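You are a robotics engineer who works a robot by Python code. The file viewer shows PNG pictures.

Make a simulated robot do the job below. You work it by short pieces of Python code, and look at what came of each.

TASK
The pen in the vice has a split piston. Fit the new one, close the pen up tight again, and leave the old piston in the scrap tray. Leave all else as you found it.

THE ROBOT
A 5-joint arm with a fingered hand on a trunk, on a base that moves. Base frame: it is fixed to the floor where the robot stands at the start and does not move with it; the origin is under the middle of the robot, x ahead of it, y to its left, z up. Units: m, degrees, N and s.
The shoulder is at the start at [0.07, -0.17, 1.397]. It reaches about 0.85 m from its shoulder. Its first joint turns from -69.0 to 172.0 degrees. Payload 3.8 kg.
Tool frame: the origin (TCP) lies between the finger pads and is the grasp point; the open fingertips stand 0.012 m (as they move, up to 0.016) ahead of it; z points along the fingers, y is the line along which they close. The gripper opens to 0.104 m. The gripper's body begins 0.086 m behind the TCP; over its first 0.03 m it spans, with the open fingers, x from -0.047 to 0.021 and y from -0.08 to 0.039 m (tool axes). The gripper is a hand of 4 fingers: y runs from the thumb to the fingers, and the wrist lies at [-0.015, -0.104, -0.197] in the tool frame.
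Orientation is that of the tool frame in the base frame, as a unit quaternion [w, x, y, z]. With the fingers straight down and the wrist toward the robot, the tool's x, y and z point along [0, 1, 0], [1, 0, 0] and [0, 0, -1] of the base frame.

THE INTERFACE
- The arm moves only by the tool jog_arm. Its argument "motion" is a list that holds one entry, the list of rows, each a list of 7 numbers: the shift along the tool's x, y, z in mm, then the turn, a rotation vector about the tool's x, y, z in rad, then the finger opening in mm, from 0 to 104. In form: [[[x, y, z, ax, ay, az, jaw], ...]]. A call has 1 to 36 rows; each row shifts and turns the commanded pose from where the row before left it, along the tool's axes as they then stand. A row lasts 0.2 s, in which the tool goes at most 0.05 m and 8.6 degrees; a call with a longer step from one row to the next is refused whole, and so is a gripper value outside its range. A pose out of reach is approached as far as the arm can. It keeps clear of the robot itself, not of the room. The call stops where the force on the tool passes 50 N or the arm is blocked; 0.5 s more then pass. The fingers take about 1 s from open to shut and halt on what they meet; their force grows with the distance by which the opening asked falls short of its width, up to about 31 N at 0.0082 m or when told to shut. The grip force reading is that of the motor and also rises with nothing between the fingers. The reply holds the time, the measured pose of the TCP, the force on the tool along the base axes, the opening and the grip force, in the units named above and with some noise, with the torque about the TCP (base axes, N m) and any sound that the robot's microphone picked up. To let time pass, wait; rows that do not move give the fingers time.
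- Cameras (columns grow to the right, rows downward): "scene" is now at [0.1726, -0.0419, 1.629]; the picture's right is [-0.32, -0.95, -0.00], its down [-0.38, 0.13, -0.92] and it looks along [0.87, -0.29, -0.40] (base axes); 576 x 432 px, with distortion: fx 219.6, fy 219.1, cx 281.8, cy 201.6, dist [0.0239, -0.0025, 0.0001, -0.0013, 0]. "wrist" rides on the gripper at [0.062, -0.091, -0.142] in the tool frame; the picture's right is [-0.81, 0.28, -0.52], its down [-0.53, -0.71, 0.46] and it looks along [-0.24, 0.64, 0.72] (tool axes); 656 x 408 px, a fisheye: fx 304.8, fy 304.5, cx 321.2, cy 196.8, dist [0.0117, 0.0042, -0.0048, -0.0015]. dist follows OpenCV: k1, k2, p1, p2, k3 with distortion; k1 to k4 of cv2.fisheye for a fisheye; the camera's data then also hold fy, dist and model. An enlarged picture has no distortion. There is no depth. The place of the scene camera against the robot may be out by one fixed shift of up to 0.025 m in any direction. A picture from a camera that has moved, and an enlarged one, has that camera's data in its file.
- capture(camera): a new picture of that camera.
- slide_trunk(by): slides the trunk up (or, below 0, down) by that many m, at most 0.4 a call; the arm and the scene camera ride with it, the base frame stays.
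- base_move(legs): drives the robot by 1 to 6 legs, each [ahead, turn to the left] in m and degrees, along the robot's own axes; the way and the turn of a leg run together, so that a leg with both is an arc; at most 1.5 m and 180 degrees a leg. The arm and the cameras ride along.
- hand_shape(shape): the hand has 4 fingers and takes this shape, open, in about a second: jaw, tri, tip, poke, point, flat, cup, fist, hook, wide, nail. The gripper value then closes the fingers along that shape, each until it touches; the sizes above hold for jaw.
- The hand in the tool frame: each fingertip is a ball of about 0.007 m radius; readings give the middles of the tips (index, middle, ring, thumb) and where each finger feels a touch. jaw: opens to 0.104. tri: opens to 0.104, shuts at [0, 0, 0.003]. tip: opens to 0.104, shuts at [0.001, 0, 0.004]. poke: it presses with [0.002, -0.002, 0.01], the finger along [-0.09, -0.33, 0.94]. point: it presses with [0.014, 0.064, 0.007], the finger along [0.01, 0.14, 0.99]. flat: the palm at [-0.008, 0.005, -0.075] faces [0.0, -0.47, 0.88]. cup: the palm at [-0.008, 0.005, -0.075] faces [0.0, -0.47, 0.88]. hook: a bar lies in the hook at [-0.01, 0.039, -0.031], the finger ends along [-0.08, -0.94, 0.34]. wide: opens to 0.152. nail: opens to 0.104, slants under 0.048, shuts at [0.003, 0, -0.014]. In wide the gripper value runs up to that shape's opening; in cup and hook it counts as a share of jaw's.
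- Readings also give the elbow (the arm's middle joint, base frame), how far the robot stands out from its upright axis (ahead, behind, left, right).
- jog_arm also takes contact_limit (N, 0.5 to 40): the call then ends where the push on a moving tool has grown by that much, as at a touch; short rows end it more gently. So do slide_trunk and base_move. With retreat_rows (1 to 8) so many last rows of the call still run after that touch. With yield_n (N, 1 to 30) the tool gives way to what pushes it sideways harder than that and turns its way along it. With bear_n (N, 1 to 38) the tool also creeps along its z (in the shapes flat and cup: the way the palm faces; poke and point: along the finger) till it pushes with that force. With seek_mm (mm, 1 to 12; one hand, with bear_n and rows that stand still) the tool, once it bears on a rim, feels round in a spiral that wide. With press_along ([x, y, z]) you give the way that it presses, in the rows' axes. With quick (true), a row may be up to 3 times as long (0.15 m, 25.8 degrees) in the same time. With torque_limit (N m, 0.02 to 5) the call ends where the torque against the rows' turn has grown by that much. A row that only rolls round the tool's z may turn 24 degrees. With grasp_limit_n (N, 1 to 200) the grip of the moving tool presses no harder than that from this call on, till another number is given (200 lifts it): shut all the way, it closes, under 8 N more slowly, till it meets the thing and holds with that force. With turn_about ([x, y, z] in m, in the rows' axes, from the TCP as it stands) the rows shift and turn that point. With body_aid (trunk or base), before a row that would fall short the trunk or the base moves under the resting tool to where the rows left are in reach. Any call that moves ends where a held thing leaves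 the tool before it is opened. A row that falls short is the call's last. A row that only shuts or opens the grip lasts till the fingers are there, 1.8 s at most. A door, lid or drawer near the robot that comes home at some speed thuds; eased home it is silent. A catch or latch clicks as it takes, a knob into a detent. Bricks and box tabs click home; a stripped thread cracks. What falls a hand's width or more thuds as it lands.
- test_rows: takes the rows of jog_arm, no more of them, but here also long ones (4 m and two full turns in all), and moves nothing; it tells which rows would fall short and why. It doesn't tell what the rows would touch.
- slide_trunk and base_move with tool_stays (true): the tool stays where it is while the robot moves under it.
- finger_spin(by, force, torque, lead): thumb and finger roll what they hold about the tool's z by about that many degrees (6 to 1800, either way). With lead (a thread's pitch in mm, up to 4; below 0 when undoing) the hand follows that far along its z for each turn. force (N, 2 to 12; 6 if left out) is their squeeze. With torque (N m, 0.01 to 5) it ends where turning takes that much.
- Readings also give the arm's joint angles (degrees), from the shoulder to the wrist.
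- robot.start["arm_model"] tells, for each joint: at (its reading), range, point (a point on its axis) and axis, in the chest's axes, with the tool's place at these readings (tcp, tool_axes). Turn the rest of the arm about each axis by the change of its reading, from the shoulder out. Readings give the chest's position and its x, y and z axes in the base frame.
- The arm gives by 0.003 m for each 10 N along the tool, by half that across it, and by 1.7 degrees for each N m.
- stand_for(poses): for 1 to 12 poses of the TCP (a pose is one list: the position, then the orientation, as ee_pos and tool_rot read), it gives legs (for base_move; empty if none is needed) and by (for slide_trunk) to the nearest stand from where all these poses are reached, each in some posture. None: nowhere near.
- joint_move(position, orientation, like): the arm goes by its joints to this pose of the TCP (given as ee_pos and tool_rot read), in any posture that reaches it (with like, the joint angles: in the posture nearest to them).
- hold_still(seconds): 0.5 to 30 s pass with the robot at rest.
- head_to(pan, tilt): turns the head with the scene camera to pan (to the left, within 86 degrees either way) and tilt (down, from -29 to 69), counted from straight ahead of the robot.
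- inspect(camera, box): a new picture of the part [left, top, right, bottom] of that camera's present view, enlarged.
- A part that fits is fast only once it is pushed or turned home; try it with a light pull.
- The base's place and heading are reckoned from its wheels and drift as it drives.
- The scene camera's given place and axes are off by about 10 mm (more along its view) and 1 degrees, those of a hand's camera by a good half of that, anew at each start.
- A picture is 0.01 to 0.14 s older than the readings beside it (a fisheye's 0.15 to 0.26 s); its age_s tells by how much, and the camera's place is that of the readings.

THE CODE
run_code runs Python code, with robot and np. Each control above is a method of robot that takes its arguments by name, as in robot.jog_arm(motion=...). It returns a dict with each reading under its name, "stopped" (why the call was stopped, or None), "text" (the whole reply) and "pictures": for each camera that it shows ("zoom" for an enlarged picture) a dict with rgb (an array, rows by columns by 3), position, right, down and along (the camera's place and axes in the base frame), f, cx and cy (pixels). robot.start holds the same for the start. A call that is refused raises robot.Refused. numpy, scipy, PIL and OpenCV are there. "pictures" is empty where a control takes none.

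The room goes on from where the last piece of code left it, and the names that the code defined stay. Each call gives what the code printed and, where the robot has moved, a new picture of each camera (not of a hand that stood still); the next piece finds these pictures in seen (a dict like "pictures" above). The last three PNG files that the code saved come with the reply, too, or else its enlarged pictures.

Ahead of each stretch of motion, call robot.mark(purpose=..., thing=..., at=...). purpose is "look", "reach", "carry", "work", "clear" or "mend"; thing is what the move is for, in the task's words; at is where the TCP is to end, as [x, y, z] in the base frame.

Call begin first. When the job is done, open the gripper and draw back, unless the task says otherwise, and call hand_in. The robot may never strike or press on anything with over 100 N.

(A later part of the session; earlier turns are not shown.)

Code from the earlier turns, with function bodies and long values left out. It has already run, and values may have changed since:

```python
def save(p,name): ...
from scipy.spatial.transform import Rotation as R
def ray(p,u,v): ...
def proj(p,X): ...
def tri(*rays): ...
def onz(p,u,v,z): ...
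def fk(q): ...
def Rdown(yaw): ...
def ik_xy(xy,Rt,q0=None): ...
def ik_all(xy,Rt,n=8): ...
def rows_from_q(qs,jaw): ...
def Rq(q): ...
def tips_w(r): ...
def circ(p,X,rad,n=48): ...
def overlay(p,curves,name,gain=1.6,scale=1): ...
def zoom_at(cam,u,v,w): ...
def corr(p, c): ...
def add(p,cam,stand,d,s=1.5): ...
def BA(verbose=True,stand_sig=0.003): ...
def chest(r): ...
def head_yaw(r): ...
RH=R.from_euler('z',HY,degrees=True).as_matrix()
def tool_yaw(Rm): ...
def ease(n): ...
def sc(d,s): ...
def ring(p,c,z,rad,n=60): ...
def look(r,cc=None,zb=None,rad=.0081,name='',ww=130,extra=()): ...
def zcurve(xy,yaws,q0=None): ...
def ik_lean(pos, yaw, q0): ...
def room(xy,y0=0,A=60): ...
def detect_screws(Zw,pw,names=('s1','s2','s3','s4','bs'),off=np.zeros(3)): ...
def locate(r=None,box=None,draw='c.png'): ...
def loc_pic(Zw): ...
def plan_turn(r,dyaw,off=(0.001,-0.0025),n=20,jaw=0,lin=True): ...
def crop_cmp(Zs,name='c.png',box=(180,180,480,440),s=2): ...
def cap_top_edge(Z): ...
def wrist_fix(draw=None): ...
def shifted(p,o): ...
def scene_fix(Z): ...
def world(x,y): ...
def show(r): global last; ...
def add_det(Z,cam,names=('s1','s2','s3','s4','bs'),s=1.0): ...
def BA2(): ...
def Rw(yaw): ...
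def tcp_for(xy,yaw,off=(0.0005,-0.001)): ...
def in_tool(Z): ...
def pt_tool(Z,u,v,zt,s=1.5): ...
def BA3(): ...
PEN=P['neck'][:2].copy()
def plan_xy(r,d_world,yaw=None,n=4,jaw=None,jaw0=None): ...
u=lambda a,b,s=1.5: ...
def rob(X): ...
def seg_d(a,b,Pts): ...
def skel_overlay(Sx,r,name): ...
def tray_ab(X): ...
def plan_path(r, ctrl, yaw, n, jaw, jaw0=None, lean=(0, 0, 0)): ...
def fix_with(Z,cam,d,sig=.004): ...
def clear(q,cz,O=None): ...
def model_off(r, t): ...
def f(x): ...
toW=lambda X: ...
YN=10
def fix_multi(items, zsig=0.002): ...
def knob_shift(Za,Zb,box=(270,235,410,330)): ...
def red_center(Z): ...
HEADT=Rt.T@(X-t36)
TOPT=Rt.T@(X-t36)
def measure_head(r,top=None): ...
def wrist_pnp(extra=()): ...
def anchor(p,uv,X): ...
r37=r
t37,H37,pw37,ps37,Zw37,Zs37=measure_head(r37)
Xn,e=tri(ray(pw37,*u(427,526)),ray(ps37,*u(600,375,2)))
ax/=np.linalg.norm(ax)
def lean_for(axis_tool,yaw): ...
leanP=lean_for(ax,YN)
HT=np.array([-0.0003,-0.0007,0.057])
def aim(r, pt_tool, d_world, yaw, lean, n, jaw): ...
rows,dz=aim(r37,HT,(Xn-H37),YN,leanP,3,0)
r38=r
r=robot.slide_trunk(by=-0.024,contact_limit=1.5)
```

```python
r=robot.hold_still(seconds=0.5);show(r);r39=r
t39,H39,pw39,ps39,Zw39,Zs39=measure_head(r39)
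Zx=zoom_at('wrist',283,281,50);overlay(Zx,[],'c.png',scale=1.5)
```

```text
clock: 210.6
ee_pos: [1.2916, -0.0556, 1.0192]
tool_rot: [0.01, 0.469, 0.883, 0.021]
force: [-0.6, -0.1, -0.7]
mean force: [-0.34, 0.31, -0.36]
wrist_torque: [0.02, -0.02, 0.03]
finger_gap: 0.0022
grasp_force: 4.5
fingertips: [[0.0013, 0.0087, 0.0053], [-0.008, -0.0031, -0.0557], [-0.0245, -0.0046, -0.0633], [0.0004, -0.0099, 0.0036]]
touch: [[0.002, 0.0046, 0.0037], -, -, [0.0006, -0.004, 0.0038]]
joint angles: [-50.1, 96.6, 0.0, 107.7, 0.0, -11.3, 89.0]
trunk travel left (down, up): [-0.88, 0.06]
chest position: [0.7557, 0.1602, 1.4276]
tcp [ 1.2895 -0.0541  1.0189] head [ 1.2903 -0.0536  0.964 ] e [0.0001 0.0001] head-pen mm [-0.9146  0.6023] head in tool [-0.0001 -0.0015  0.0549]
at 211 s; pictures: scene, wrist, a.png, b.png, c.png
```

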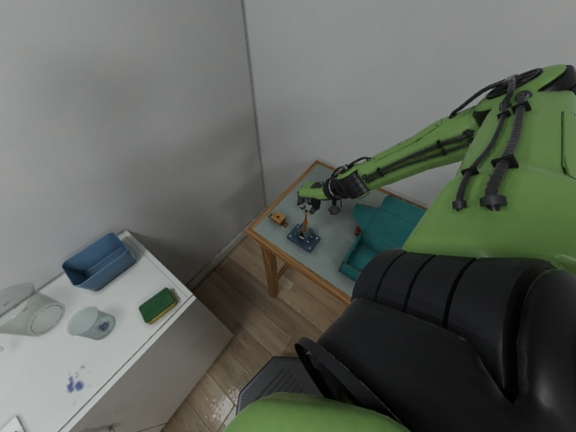

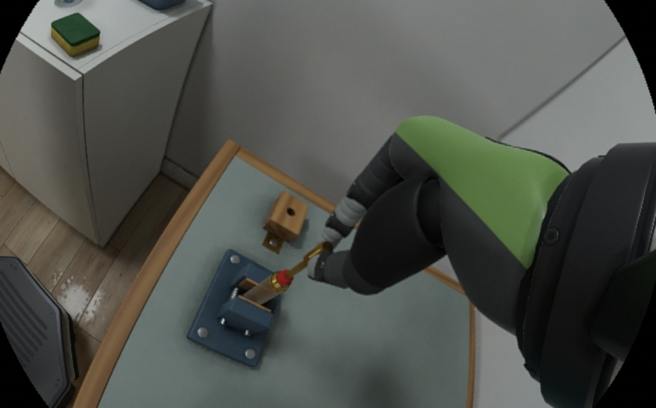

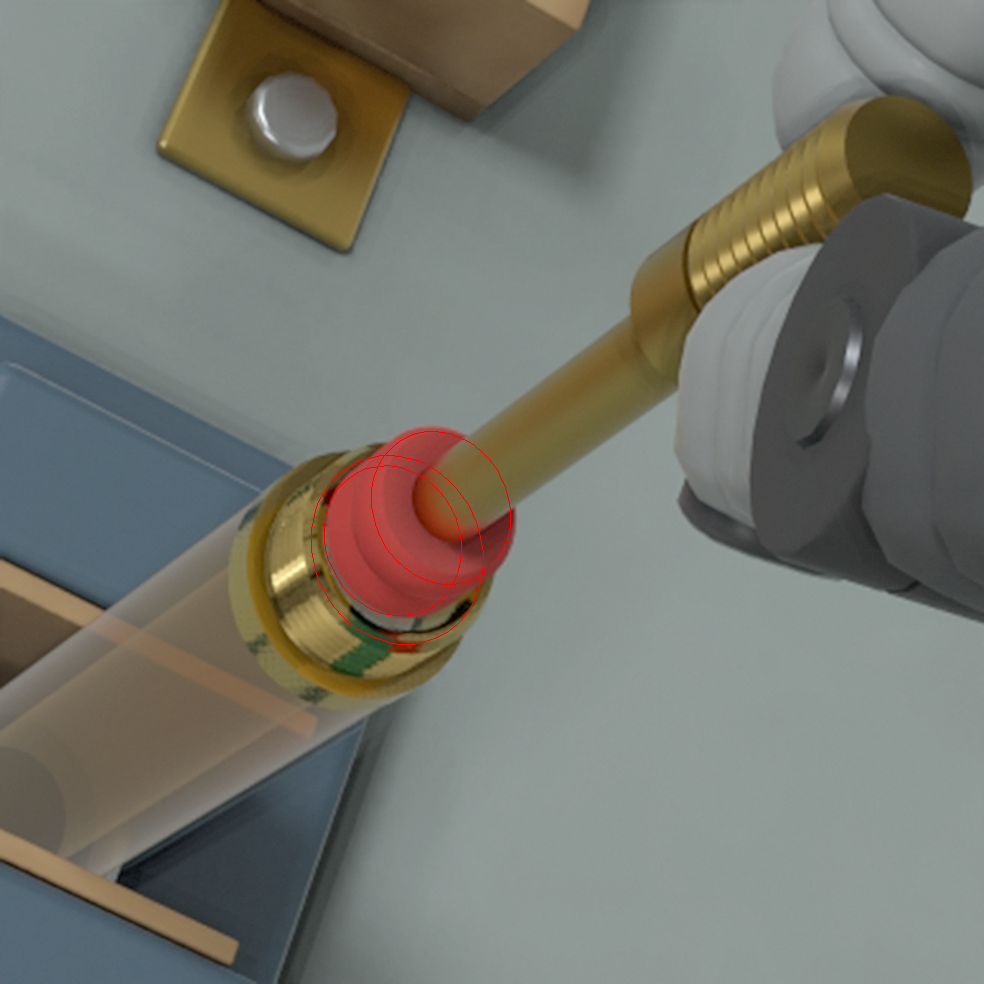

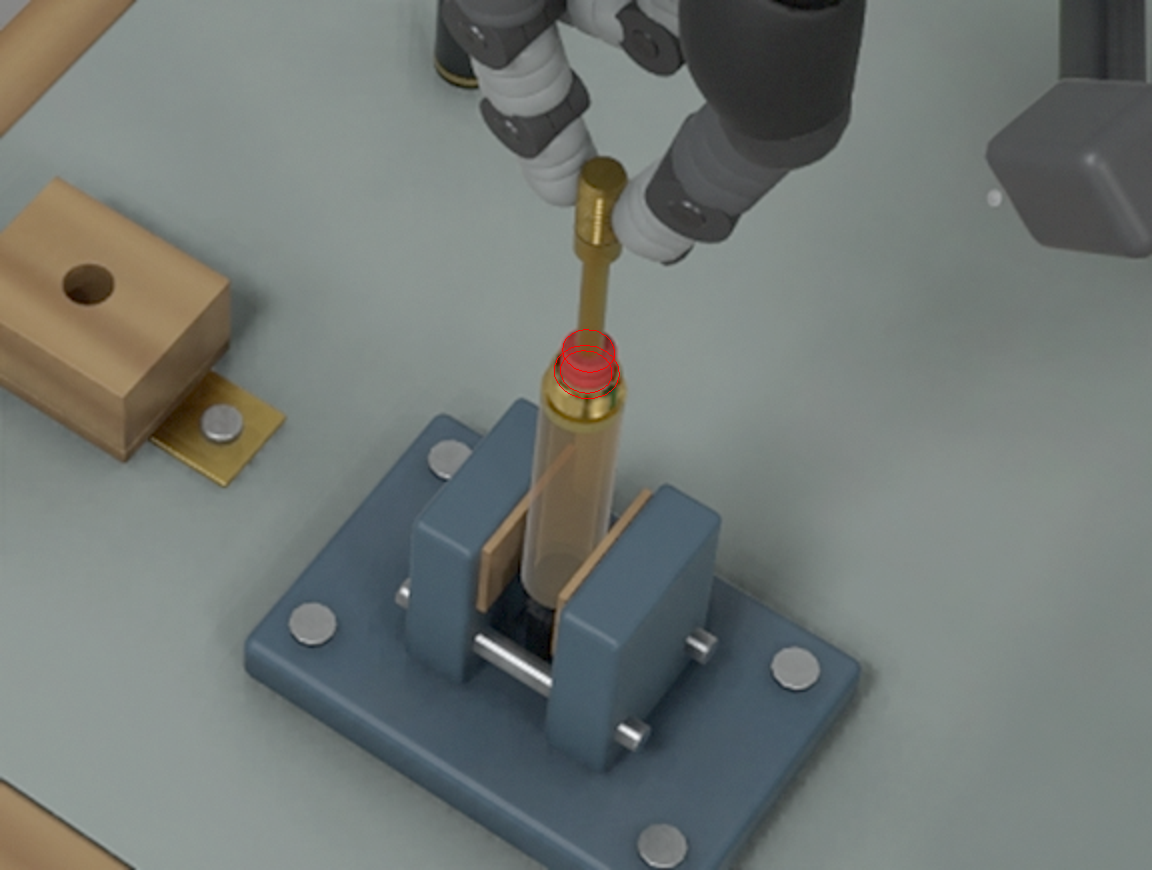

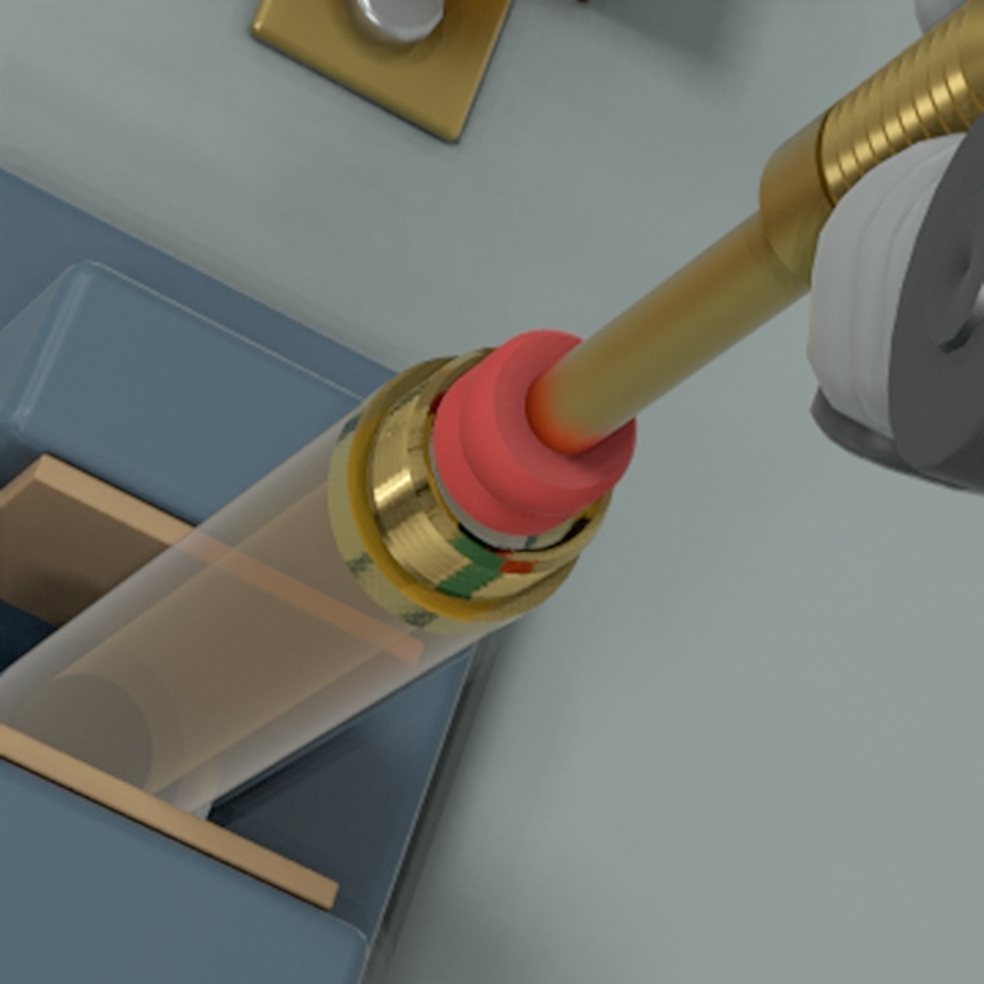

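```python
NK=np.array([1.29135,-0.05412])
HT=np.array([-0.0001,-0.0015,0.055])
def nudge(r,d_world,jaw=0,still=2):
    # pure small shift at the present orientation, along the arm's manifold
    qm=np.array(r['joint angles'],float);p0,R0,_=fk(qm)
    q,z,err=ik_xy(p0[:2]+(RH.T@np.r_[d_world[:2],0])[:2],R0,qm)
    return rows_from_q([qm,q],jaw)+[[0,0,0,0,0,0,jaw]]*still,z-p0[2]
rows,dz=nudge(r39,NK-H39[:2]);print(rows[0],dz)
r=robot.jog_arm(motion=[rows]);show(r);r40=r
t40,H40,pw40,ps40,Zw40,Zs40=measure_head(r40)
Zx=zoom_at('wrist',283,281,50);overlay(Zx,[],'c.png',scale=1.5)
```

```text
[-1.030561144285221, 0.5359932181443186, -0.2981375764320414, -1.184049059794795e-16, 1.0733100122497163e-16, 3.755876903843955e-16, 0.0] 0.000321196774996646
clock: 211.3
ee_pos: [1.2916, -0.0556, 1.0193]
tool_rot: [0.011, 0.469, 0.883, 0.02]
force: [-0.1, 0.6, -0.7]
mean force: [0.28, 0.18, -0.53]
wrist_torque: [0.0, 0.03, -0.02]
finger_gap: 0.0022
grasp_force: 4.1
fingertips: [[0.0013, 0.0087, 0.0053], [-0.008, -0.0031, -0.0557], [-0.0245, -0.0046, -0.0633], [0.0004, -0.0099, 0.0036]]
touch: [[0.0024, 0.0041, 0.0043], -, -, [0.0004, -0.0048, 0.0039]]
joint angles: [-50.1, 96.6, 0.0, 107.7, 0.0, -11.3, 89.0]
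trunk travel left (down, up): [-0.88, 0.06]
chest position: [0.7556, 0.1601, 1.4276]
tcp [ 1.2897 -0.054   1.0189] head [ 1.2903 -0.0535  0.9643] e [0. 0.] head-pen mm [-0.9433  0.6833] head in tool [ 0.0002 -0.0017  0.0546]
at 211 s; pictures: scene, wrist, a.png, b.png, c.png
```

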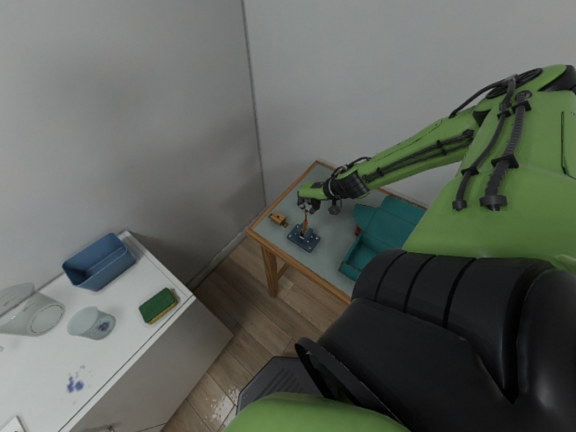

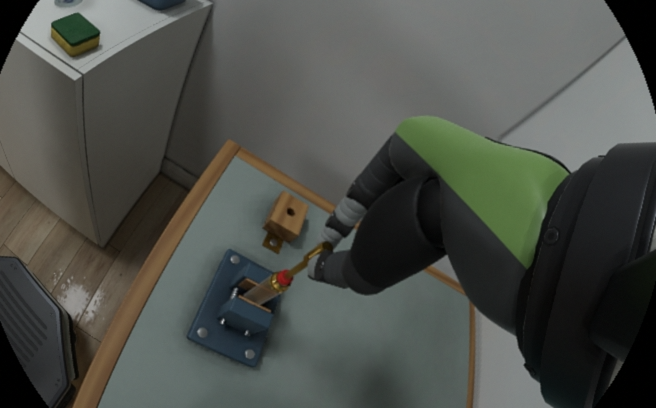

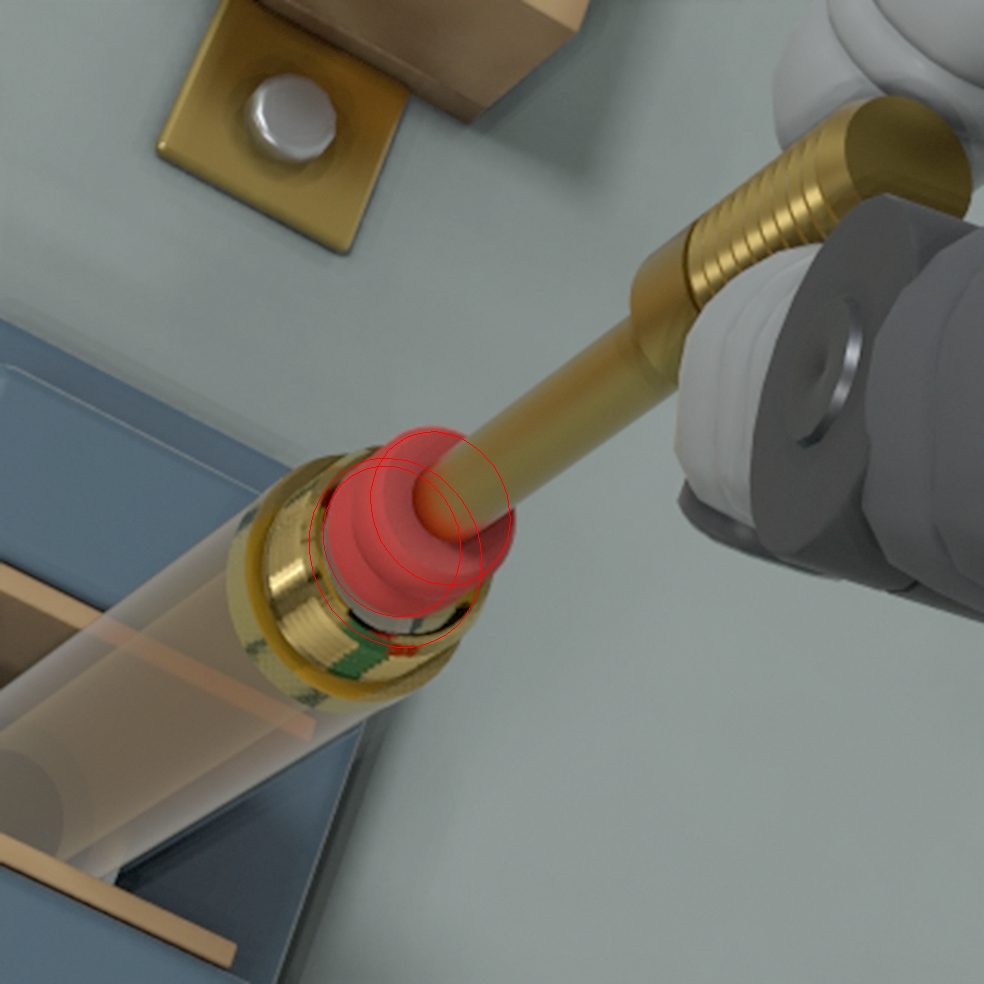

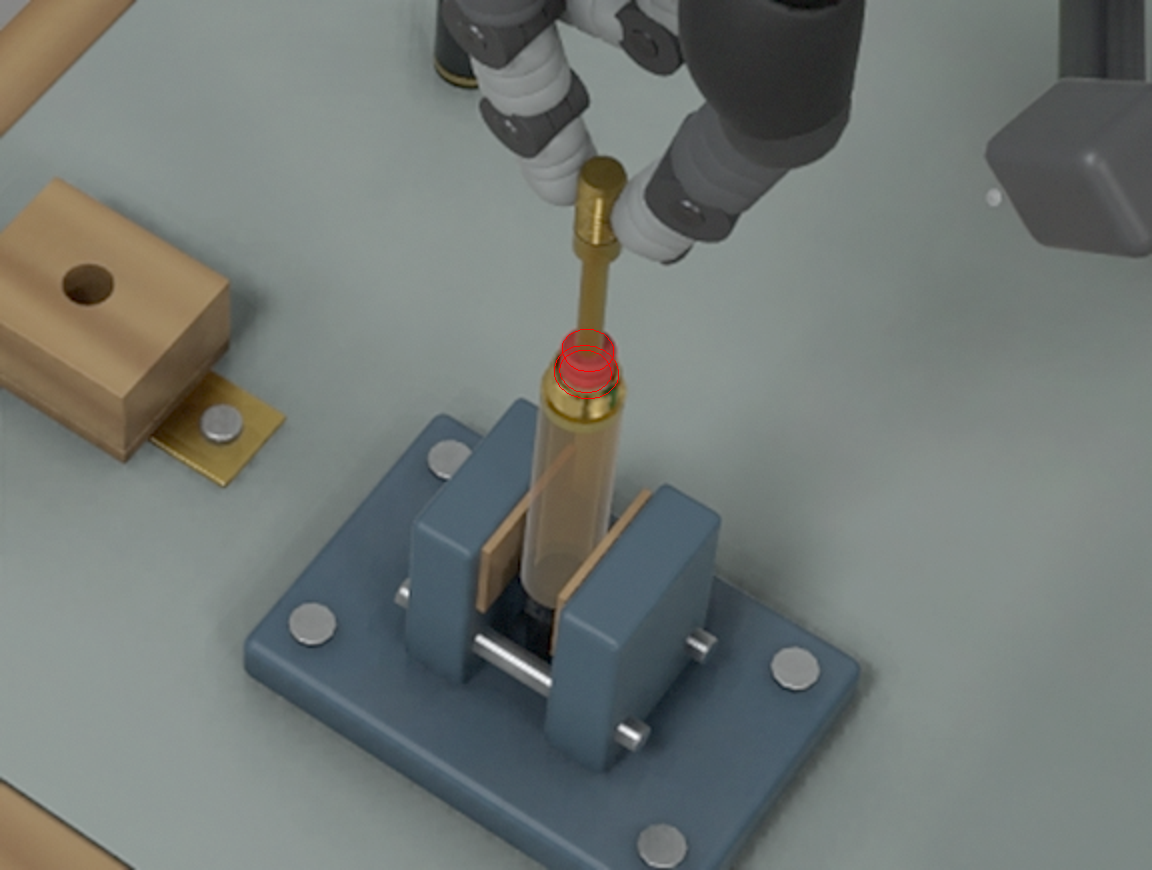

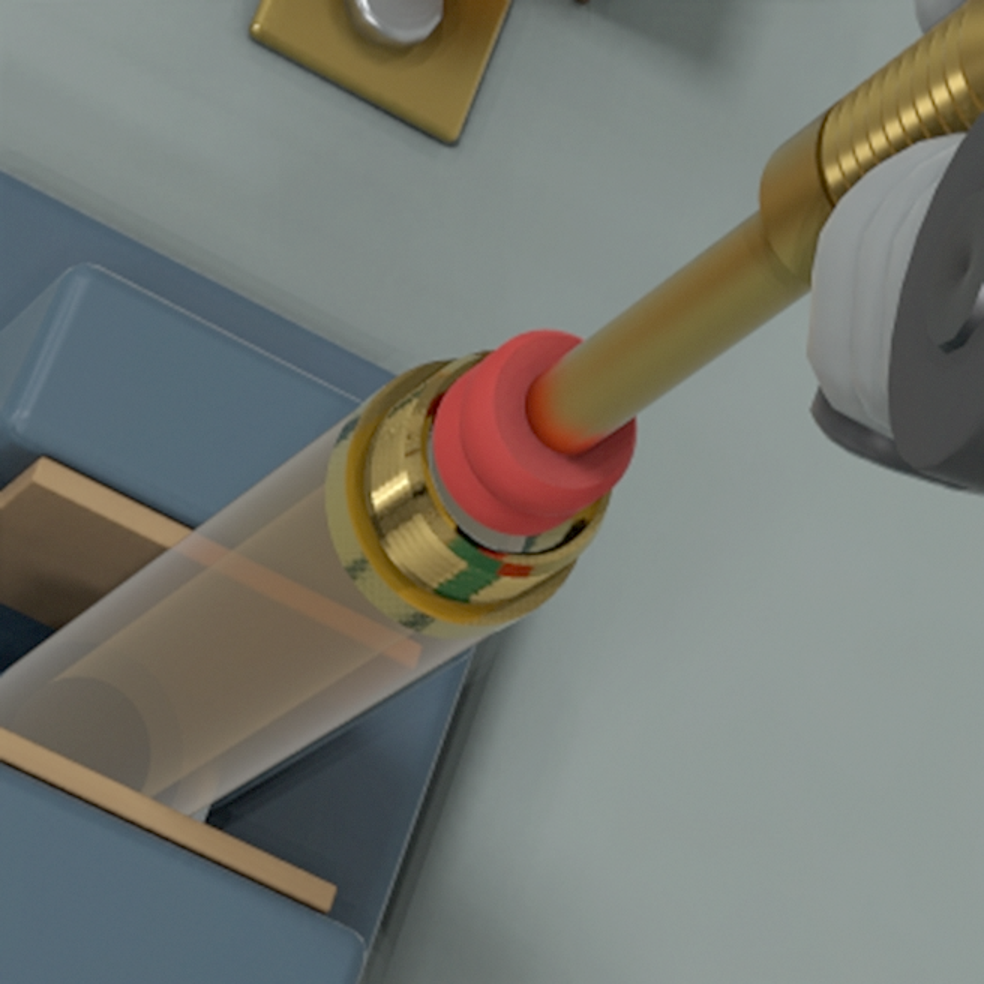

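```python
def twist(r,pt_tool,d_world,dyaw,jaw=0,still=2):
    qm=np.array(r['joint angles'],float);p0,R0,_=fk(qm);Rt=R.from_euler('z',dyaw,degrees=True).as_matrix()@R0
    goal=(p0+R0@pt_tool+RH.T@np.r_[d_world[:2],0]-Rt@pt_tool)[:2]
    q,z,err=ik_xy(goal,Rt,qm)
    return rows_from_q([qm,q],jaw)+[[0,0,0,0,0,0,jaw]]*still,z-p0[2]
rows,dz=twist(r40,HT,np.zeros(2),2.5);print(rows[0],dz)
r=robot.jog_arm(motion=[rows]);show(r);r41=r
t41,H41,pw41,ps41,Zw41,Zs41=measure_head(r41)
Zx=zoom_at('wrist',283,281,50);overlay(Zx,[],'c.png',scale=1.5)
```

```text
[-0.0433650130652661, 0.0014348510747224103, -0.05936627380020726, 3.9246834125243625e-05, 0.0019775754030259126, -0.043588376073413114, 0.0] 5.9331269315399116e-05
clock: 212.1
ee_pos: [1.292, -0.0561, 1.0195]
tool_rot: [0.008, 0.449, 0.893, 0.02]
force: [1.1, 0.1, -0.4]
mean force: [0.14, -0.01, -0.27]
wrist_torque: [0.04, -0.01, 0.0]
finger_gap: 0.0022
grasp_force: 3.9
fingertips: [[0.0013, 0.0087, 0.0053], [-0.008, -0.0031, -0.0557], [-0.0245, -0.0046, -0.0633], [0.0004, -0.0099, 0.0036]]
touch: [[0.0021, 0.004, 0.0046], -, -, [0.0017, -0.0042, 0.004]]
joint angles: [-50.1, 96.8, 0.0, 106.5, 0.0, -8.4, 87.2]
trunk travel left (down, up): [-0.88, 0.06]
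chest position: [0.7556, 0.1601, 1.4278]
tcp [ 1.2902 -0.0545  1.0187] head [ 1.2904 -0.0538  0.9646] e [0.0001 0.0001] head-pen mm [-0.8702  0.3132] head in tool [ 0.0002 -0.0018  0.054 ]
at 212 s; pictures: scene, wrist, a.png, b.png, c.png
```

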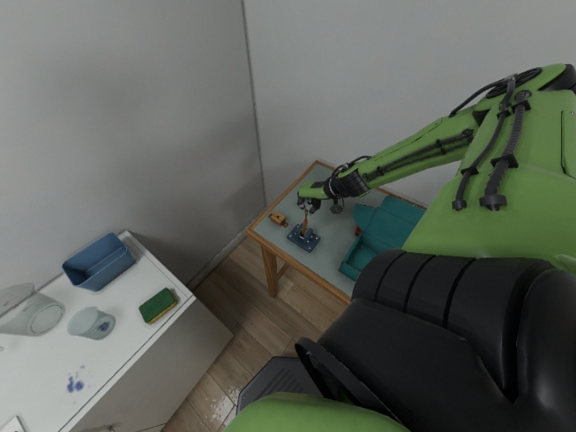

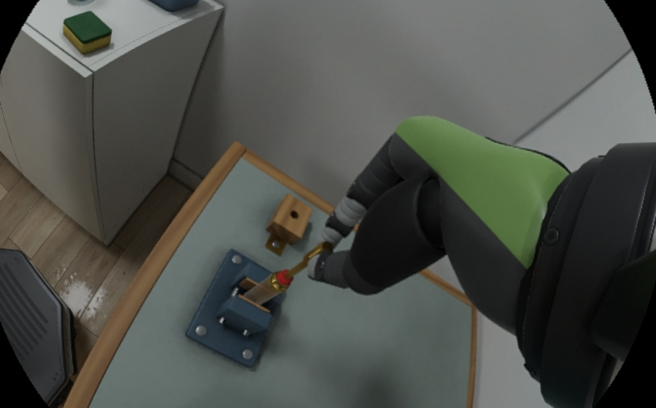

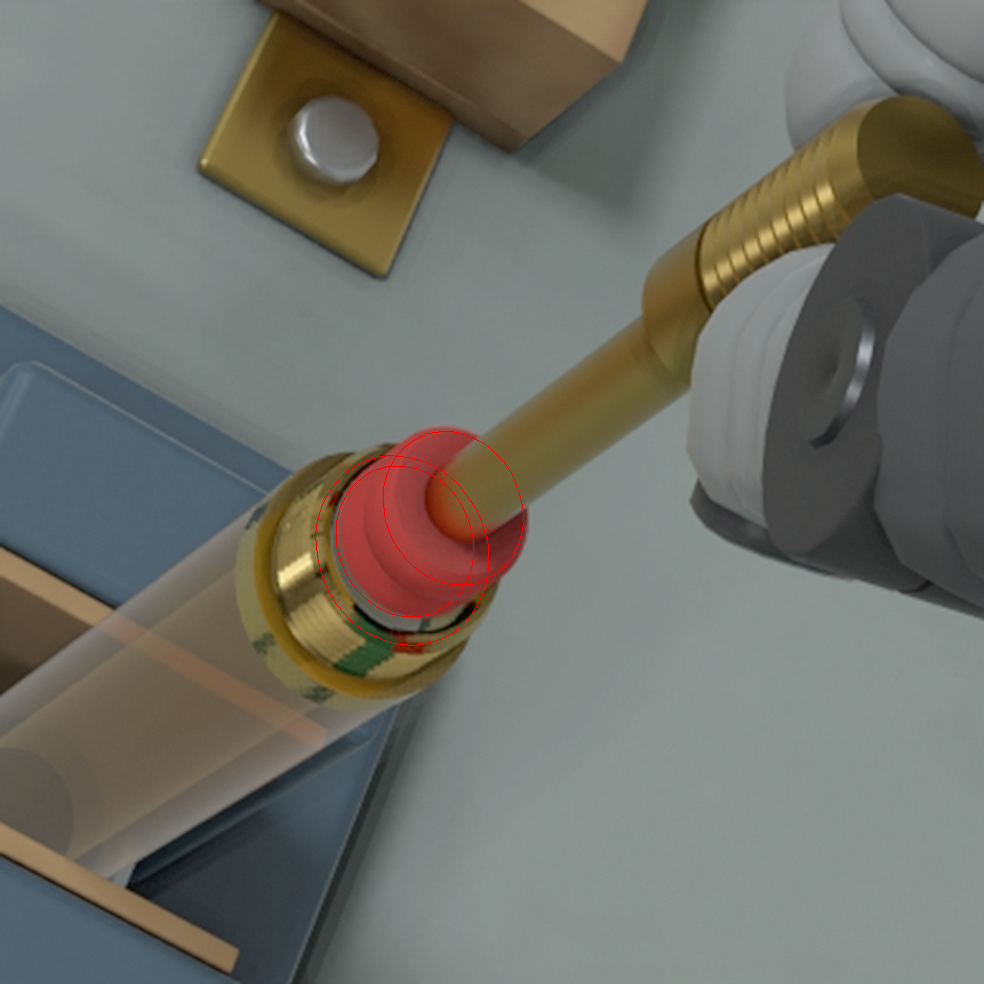

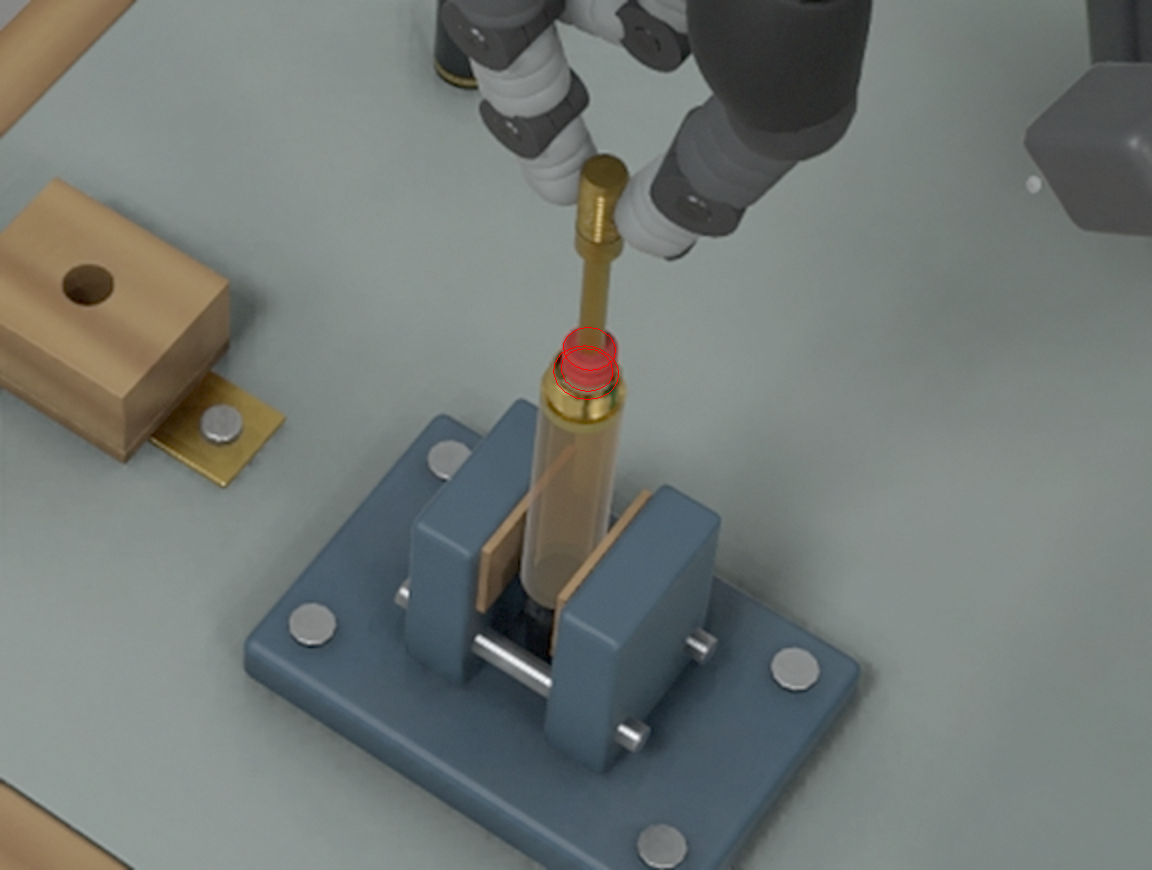

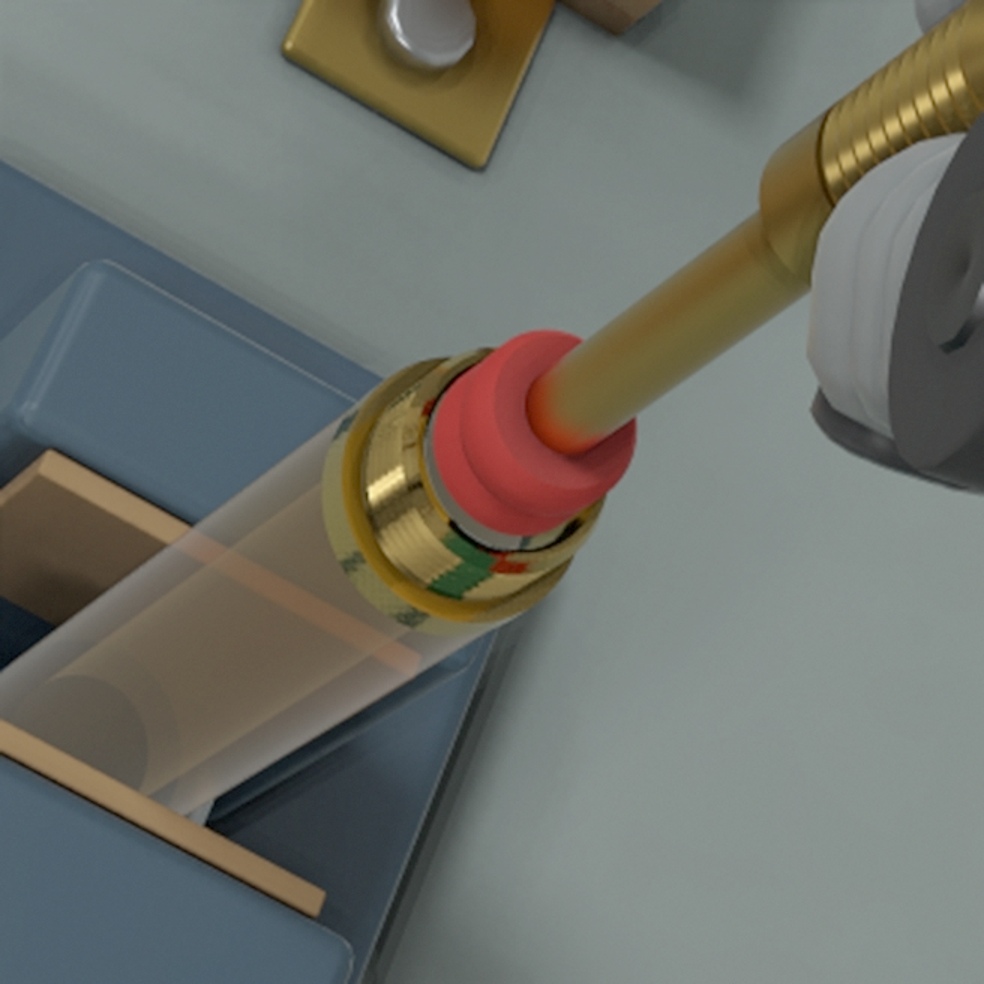

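```python
rows,dz=twist(r41,HT,np.array([0.0008,-0.0003]),-2.5);print(rows[0],dz)
r=robot.jog_arm(motion=[rows]);show(r);r42=r
t42,H42,pw42,ps42,Zw42,Zs42=measure_head(r42)
Zx=zoom_at('wrist',283,281,50);overlay(Zx,[],'c.png',scale=1.5)
```

```text
[-0.6731061770906026, 0.47528378634689894, -0.22648066016891882, -6.628413783985019e-05, -0.0020037136533720347, 0.04358714960626797, 0.0] 0.00024704479095688514
clock: 212.8
ee_pos: [1.2925, -0.056, 1.0195]
tool_rot: [0.009, 0.469, 0.883, 0.02]
force: [-0.7, 0.5, -0.1]
mean force: [0.11, 0.22, -0.51]
wrist_torque: [-0.02, -0.03, 0.0]
finger_gap: 0.0022
grasp_force: 3.5
fingertips: [[0.0013, 0.0087, 0.0053], [-0.008, -0.0031, -0.0557], [-0.0245, -0.0046, -0.0633], [0.0004, -0.0099, 0.0036]]
touch: [[0.0025, 0.0031, 0.0045], -, -, [0.0009, -0.0042, 0.0047]]
joint angles: [-50.1, 96.7, 0.0, 107.3, 0.0, -10.8, 89.1]
trunk travel left (down, up): [-0.88, 0.06]
chest position: [0.7561, 0.1595, 1.428]
tcp [ 1.291  -0.0556  1.0197] head [ 1.2917 -0.0548  0.9649] e [0.0001 0.0001] head-pen mm [ 0.4603 -0.6293] head in tool [ 0.     -0.0013  0.0547]
at 213 s; pictures: scene, wrist, a.png, b.png, c.png
```

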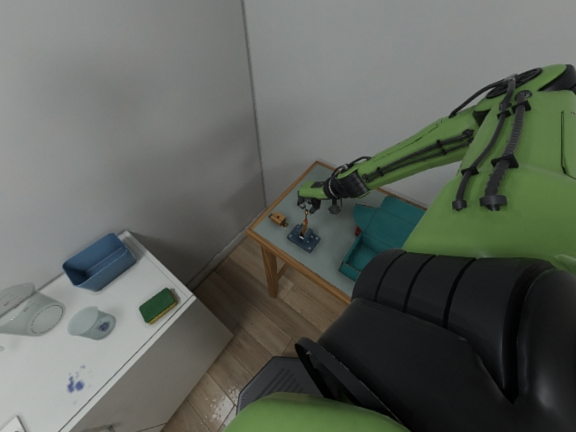

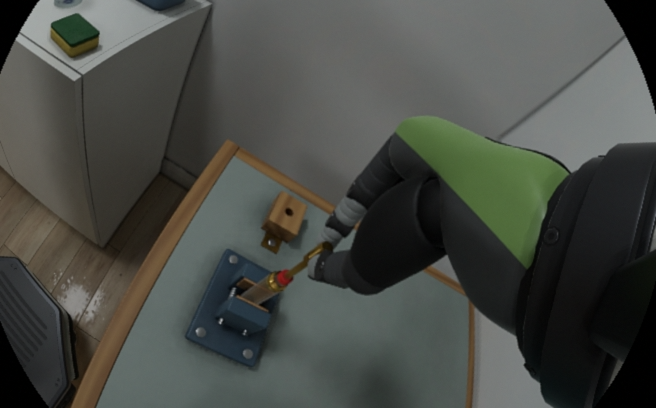

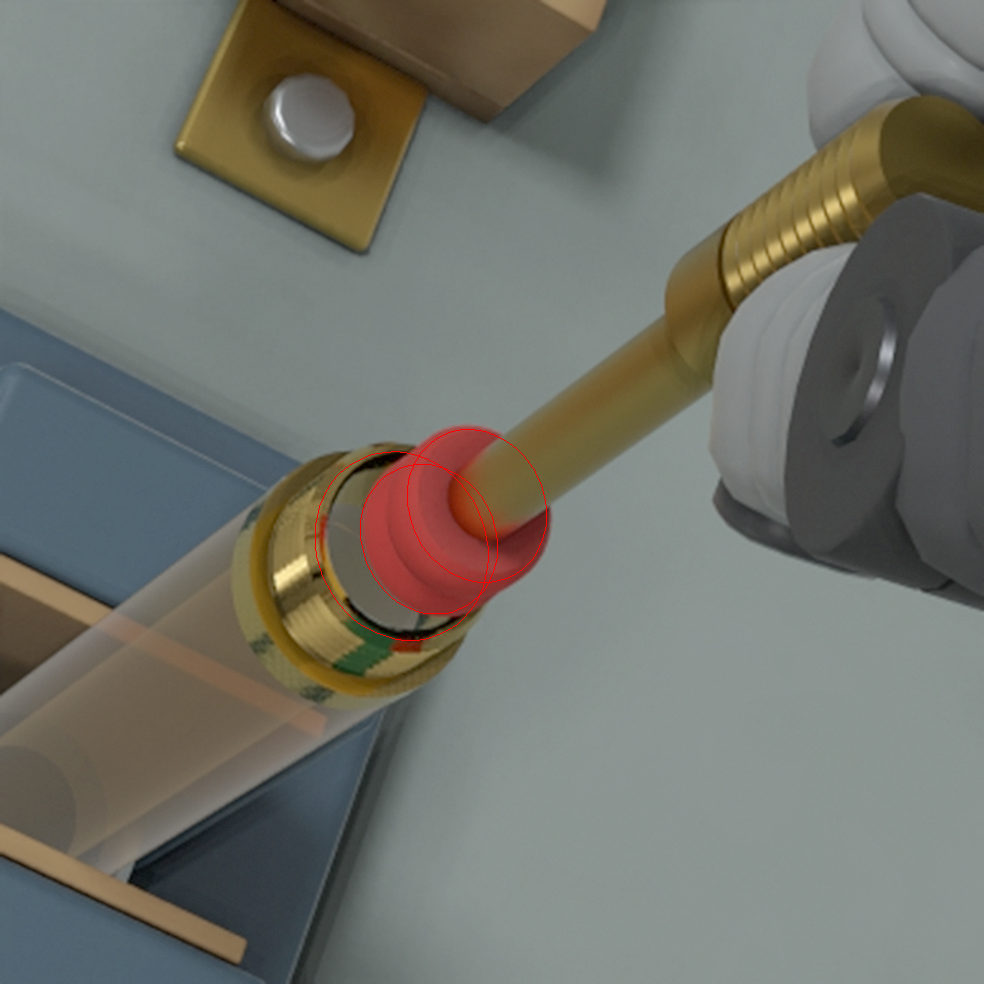

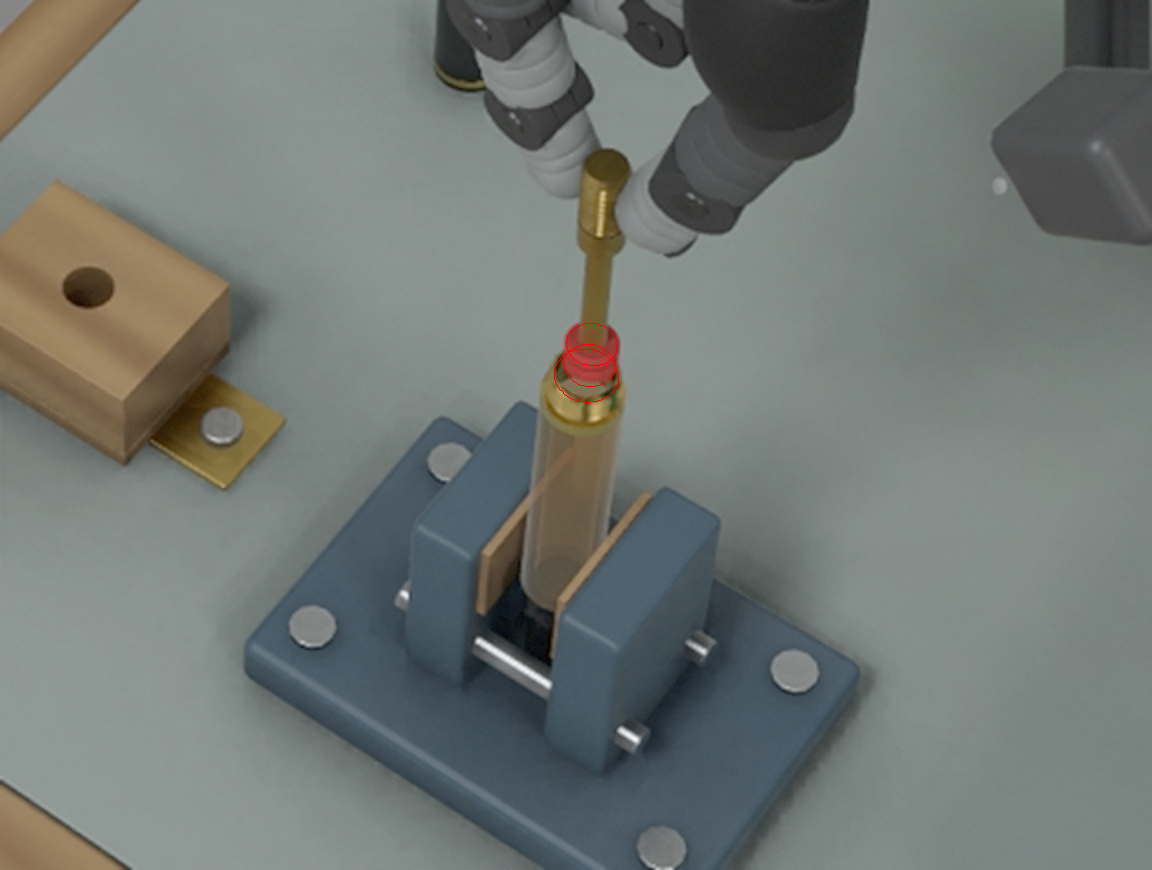

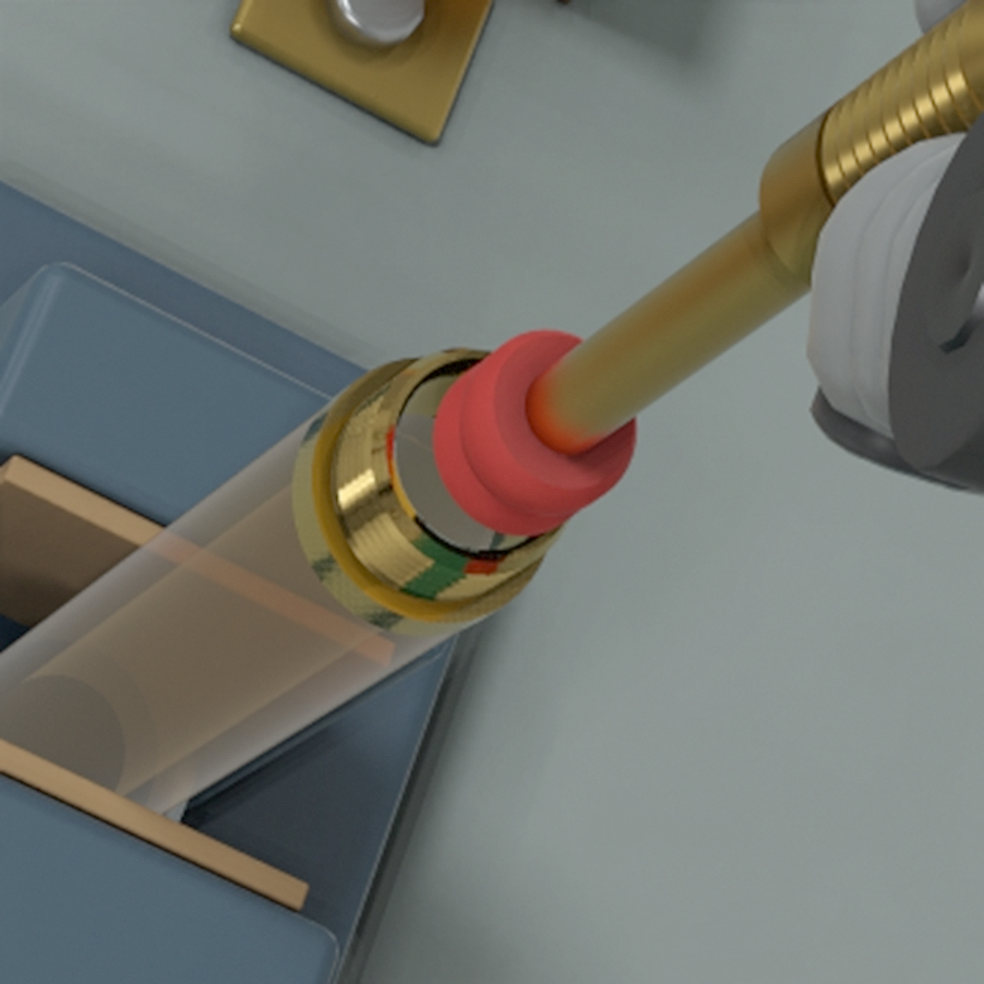

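```python
rows,dz=twist(r42,HT,np.array([-0.0003,0.0006]),-2.0,still=3);print(rows[0],dz)
r=robot.jog_arm(motion=[rows]);show(r);r43=r
t43,H43,pw43,ps43,Zw43,Zs43=measure_head(r43)
Zx=zoom_at('wrist',283,281,50);overlay(Zx,[],'c.png',scale=1.5)
```

```text
[0.7000088387260871, 0.09912231731618595, -0.25114799862849346, -7.867547344806741e-05, -0.0015762877297891165, 0.034870887662251396, 0.0] 0.0002569449879689656
clock: 214.1
ee_pos: [1.2916, -0.0537, 1.0208]
tool_rot: [0.01, 0.484, 0.875, 0.02]
force: [0.1, -0.6, -1.2]
mean force: [0.05, 0.05, 0.04]
wrist_torque: [-0.03, 0.01, 0.03]
finger_gap: 0.0022
grasp_force: 4.2
fingertips: [[0.0013, 0.0087, 0.0053], [-0.008, -0.0031, -0.0557], [-0.0245, -0.0046, -0.0633], [0.0004, -0.0099, 0.0036]]
touch: [[0.0019, 0.0039, 0.0043], -, -, [0.0012, -0.0042, 0.0037]]
joint angles: [-50.1, 96.8, 0.0, 108.3, 0.0, -13.0, 90.7]
trunk travel left (down, up): [-0.88, 0.06]
chest position: [0.7558, 0.1602, 1.4276]
tcp [ 1.2906 -0.0547  1.0199] head [ 1.2922 -0.054   0.9636] e [0. 0.] head-pen mm [0.9459 0.1992] head in tool [-0.0003 -0.0008  0.0564]
at 214 s; pictures: scene, wrist, a.png, b.png, c.png
```

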